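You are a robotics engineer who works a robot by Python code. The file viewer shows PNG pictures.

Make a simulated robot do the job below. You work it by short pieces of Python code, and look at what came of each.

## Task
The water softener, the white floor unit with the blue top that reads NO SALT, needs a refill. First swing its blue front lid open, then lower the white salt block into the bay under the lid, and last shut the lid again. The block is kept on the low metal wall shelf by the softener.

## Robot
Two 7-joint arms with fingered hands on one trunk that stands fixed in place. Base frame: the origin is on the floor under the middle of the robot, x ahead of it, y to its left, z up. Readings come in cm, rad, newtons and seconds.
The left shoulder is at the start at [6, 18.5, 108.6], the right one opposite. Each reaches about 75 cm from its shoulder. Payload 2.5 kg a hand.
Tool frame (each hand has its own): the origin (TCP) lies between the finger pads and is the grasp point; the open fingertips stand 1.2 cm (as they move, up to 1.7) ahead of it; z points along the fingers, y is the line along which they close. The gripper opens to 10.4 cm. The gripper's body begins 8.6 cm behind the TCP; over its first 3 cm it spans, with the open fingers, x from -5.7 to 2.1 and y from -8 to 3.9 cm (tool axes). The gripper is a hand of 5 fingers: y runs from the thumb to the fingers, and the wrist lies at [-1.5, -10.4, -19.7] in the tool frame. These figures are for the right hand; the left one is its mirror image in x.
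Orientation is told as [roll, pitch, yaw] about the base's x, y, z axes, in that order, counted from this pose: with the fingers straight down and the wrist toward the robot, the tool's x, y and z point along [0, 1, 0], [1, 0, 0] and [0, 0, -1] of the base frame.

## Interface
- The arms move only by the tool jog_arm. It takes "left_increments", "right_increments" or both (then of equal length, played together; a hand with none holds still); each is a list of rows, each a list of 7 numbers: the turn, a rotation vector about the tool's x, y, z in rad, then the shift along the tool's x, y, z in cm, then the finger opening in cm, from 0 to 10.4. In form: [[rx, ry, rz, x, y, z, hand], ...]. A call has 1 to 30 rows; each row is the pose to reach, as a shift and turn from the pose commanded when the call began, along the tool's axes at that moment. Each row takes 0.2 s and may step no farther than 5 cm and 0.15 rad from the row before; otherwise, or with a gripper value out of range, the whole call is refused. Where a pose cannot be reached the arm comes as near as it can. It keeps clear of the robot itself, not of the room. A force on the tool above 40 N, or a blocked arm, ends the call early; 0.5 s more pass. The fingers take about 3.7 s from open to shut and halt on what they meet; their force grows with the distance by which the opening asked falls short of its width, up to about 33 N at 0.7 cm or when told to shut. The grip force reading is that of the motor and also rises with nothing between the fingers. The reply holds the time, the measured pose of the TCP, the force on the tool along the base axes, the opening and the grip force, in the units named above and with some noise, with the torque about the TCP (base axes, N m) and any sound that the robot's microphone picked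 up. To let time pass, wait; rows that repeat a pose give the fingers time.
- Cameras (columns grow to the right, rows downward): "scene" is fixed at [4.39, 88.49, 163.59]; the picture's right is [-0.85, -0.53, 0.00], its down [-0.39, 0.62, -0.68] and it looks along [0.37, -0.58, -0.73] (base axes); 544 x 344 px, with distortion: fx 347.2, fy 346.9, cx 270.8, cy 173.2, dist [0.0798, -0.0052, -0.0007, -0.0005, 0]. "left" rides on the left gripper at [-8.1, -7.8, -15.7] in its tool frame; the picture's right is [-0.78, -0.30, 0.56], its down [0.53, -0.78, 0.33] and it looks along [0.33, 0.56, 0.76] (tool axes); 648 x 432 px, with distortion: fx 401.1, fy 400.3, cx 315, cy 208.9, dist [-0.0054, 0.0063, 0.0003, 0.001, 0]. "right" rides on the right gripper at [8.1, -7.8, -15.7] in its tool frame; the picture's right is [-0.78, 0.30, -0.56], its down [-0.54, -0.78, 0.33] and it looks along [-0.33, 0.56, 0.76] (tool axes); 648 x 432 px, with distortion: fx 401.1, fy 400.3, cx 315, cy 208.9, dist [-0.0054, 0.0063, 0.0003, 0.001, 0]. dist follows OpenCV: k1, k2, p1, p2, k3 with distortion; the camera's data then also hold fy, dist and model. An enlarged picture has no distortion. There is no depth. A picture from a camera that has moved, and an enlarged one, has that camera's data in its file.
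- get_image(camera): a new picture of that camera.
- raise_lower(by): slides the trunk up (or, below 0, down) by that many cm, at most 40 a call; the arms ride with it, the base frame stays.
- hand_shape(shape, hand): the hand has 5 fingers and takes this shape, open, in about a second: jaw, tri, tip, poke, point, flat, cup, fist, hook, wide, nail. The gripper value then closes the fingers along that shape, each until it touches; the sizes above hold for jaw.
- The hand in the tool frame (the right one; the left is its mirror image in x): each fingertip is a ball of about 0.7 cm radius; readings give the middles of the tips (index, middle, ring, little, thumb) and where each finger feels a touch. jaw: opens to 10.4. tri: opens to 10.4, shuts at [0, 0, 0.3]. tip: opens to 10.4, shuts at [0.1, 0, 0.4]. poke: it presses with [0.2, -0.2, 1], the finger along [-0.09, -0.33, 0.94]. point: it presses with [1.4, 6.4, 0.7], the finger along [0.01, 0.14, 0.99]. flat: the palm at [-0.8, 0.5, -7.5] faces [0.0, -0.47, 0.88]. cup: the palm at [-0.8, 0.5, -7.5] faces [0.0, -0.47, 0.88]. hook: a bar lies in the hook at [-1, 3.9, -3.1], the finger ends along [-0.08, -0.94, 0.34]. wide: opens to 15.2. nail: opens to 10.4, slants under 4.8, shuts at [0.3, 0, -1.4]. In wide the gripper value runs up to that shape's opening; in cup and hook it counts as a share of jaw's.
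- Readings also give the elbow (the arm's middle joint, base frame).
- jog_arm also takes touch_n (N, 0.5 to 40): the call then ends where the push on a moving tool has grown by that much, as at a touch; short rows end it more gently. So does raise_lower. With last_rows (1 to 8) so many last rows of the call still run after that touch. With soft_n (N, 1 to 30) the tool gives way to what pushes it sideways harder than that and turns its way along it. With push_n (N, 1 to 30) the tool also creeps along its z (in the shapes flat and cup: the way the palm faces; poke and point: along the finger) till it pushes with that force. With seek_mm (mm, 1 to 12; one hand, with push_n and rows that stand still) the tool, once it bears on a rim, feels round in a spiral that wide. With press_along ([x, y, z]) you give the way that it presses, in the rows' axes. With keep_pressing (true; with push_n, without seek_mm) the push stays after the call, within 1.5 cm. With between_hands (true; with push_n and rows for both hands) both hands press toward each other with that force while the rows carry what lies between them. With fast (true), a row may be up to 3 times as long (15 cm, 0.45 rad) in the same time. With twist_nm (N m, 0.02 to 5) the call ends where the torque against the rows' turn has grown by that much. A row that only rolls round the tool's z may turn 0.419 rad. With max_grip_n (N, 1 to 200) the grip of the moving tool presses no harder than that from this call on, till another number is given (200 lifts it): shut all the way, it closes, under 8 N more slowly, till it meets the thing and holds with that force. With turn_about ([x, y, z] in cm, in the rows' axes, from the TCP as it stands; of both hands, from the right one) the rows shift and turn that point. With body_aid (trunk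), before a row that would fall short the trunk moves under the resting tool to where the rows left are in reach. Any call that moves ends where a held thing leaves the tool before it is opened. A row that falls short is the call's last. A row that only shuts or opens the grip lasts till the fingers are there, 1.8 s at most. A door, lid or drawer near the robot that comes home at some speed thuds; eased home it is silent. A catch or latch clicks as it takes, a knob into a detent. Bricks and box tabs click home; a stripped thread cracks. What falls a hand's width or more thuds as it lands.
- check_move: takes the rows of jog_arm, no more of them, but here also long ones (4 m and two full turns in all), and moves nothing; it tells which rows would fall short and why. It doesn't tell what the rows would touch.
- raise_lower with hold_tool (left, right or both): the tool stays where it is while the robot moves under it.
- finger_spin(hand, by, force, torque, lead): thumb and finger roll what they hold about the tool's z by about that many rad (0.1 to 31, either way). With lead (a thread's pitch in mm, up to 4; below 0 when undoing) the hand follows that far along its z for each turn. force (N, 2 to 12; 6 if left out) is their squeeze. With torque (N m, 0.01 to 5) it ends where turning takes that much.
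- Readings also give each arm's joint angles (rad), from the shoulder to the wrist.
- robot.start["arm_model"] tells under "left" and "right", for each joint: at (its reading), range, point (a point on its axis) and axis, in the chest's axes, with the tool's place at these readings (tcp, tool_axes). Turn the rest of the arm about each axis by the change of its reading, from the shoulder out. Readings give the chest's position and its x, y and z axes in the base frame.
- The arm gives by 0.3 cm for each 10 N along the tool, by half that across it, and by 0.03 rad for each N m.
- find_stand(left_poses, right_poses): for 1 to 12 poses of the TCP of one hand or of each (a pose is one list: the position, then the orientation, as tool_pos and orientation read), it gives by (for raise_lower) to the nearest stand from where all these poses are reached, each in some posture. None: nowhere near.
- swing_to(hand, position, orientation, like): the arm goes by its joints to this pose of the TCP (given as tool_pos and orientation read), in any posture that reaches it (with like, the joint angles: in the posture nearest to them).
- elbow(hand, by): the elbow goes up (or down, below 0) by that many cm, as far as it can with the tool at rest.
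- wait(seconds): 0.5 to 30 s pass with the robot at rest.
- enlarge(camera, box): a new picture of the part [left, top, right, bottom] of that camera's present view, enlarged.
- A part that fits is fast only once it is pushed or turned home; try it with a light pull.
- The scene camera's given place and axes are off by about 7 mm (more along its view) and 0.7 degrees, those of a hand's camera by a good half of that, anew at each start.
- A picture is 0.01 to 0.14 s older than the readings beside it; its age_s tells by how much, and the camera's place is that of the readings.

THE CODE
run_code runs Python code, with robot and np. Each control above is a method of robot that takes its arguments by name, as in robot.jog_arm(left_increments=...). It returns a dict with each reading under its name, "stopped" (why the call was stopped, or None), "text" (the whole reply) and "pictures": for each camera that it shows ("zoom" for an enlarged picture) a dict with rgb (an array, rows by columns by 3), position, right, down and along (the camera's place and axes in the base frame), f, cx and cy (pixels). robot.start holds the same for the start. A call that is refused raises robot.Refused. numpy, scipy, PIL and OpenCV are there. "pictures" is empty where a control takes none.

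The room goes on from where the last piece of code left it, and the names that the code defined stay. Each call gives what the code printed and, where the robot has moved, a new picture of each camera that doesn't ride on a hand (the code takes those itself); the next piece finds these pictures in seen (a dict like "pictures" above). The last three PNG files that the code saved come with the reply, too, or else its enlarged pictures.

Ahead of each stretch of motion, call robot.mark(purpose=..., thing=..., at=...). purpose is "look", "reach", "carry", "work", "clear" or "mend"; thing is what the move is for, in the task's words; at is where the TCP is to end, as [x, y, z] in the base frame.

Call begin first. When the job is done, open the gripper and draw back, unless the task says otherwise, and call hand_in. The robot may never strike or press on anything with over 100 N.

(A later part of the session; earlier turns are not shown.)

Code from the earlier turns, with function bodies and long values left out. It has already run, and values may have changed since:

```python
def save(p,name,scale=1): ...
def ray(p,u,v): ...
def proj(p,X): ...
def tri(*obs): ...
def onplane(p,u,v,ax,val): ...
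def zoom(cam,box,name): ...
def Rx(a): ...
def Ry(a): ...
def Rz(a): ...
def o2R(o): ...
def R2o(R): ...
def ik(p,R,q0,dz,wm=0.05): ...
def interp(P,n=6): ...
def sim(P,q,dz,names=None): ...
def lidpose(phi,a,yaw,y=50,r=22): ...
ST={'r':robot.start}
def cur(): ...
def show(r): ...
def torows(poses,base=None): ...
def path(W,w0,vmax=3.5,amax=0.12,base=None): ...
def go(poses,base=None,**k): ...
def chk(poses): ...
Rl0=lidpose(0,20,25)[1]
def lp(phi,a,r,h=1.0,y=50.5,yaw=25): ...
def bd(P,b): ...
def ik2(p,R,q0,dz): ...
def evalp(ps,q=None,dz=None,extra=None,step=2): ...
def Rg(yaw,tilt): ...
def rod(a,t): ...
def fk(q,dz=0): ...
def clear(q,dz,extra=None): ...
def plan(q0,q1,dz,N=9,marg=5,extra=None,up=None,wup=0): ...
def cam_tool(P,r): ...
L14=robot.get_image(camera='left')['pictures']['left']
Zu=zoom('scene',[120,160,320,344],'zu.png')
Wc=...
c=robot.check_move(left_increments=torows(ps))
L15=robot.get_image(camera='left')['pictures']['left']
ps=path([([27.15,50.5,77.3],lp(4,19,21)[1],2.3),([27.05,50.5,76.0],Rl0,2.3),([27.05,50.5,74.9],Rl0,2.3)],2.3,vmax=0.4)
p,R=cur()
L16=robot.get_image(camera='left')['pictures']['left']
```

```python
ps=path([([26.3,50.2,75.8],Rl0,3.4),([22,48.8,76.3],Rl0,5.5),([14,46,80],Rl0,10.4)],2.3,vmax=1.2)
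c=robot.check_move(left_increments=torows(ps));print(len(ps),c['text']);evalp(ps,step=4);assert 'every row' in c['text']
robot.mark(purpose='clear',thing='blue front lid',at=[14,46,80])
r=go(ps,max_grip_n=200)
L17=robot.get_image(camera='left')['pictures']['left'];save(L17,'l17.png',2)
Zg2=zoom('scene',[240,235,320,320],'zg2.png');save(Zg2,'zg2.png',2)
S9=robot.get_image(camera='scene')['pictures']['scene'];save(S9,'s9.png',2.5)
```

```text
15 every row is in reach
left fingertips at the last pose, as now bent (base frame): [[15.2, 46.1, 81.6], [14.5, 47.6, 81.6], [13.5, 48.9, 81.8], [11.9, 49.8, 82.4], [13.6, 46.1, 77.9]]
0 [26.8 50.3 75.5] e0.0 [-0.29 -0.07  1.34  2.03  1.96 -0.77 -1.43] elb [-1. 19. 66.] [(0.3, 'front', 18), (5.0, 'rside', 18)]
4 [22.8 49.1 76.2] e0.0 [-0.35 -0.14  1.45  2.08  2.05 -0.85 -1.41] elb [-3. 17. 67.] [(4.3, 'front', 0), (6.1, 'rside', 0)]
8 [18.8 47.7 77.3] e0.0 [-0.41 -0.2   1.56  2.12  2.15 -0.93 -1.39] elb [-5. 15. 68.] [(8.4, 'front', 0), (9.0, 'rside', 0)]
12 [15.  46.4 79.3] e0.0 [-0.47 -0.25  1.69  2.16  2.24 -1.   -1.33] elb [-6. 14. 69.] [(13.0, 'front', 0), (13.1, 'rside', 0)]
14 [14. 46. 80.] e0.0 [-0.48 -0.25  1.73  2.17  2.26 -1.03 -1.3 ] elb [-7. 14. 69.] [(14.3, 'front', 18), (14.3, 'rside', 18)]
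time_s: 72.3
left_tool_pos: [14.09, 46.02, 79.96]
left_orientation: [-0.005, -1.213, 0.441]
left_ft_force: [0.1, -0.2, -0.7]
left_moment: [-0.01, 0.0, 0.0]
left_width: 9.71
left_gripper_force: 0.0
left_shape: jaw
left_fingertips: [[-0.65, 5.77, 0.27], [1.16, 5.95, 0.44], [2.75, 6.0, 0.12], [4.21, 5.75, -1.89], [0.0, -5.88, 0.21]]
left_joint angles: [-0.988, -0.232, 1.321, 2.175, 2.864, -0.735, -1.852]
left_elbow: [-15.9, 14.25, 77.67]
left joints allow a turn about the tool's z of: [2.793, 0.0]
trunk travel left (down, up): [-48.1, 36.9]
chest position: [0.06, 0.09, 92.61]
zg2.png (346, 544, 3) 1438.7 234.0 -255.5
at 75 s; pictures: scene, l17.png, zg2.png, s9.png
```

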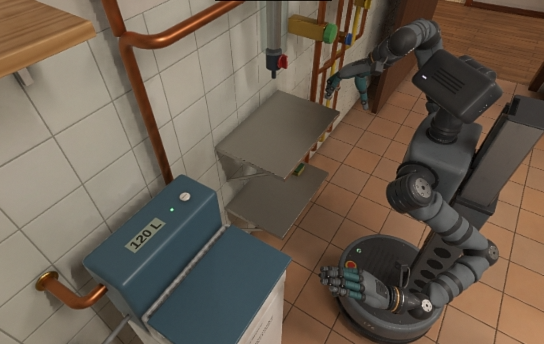

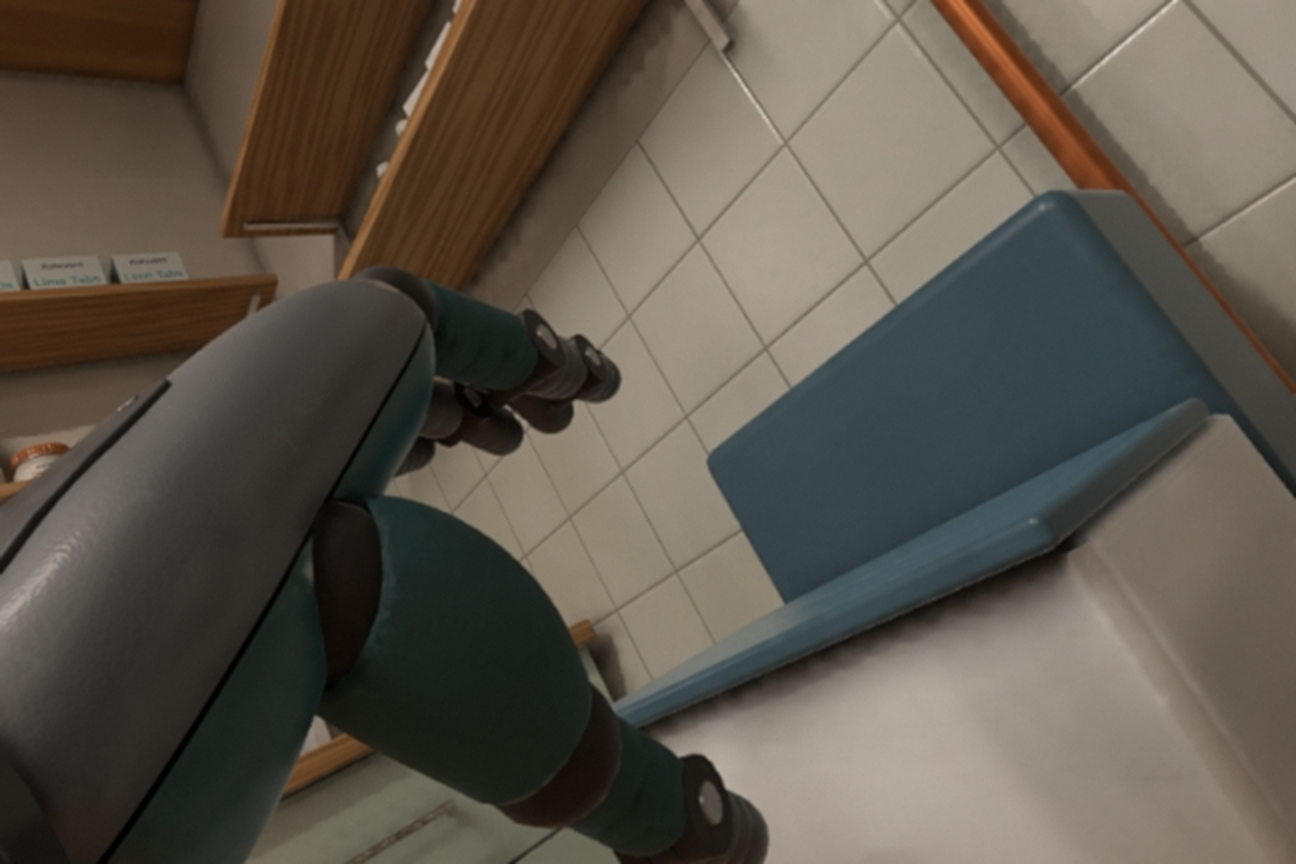

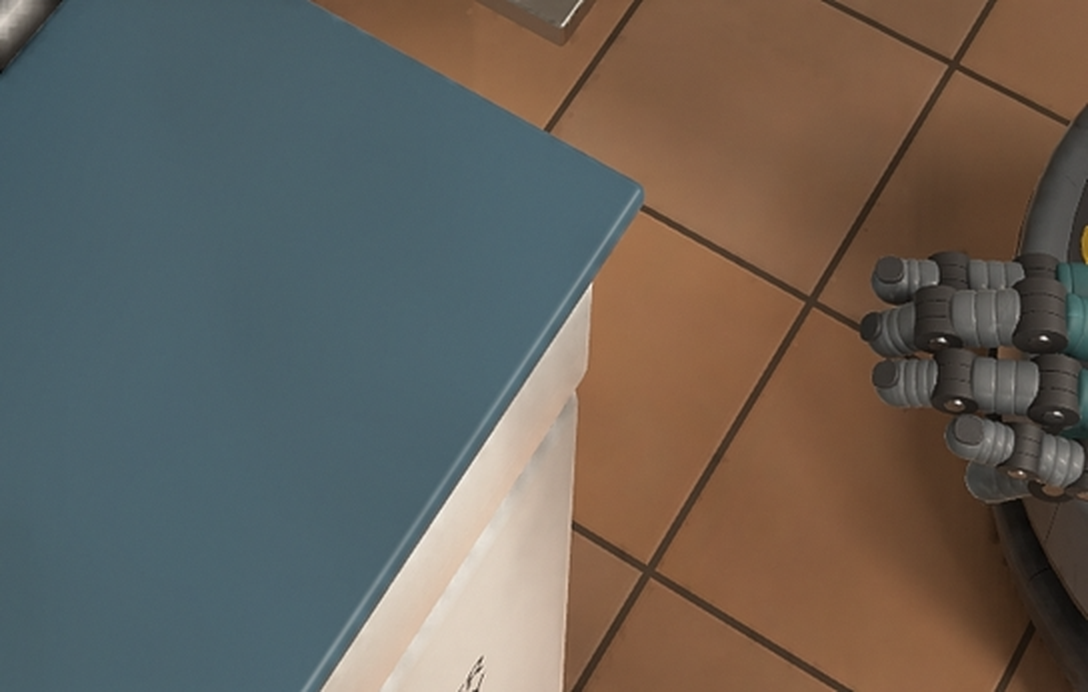

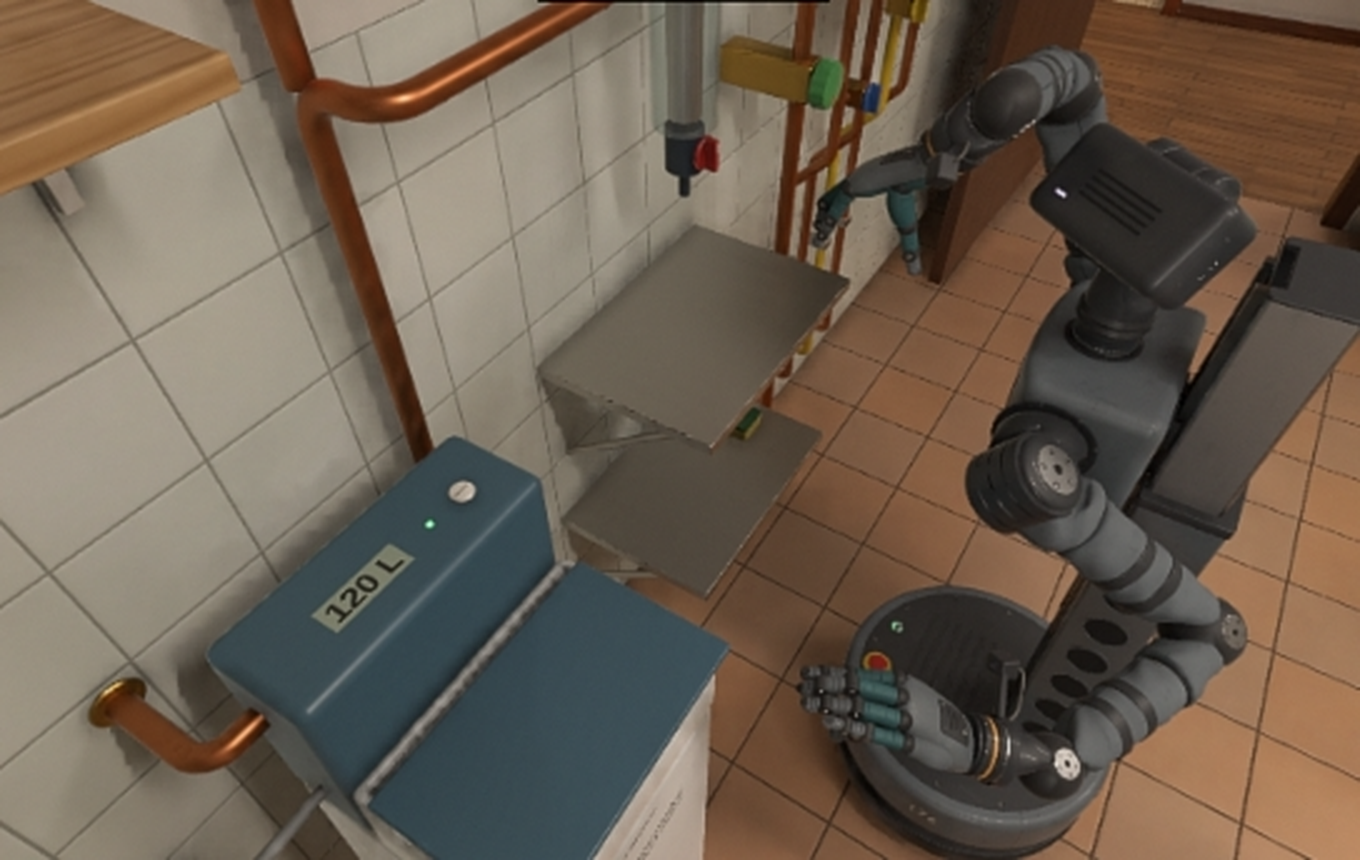

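Request:
hand_in()

```text
Handed in.
```

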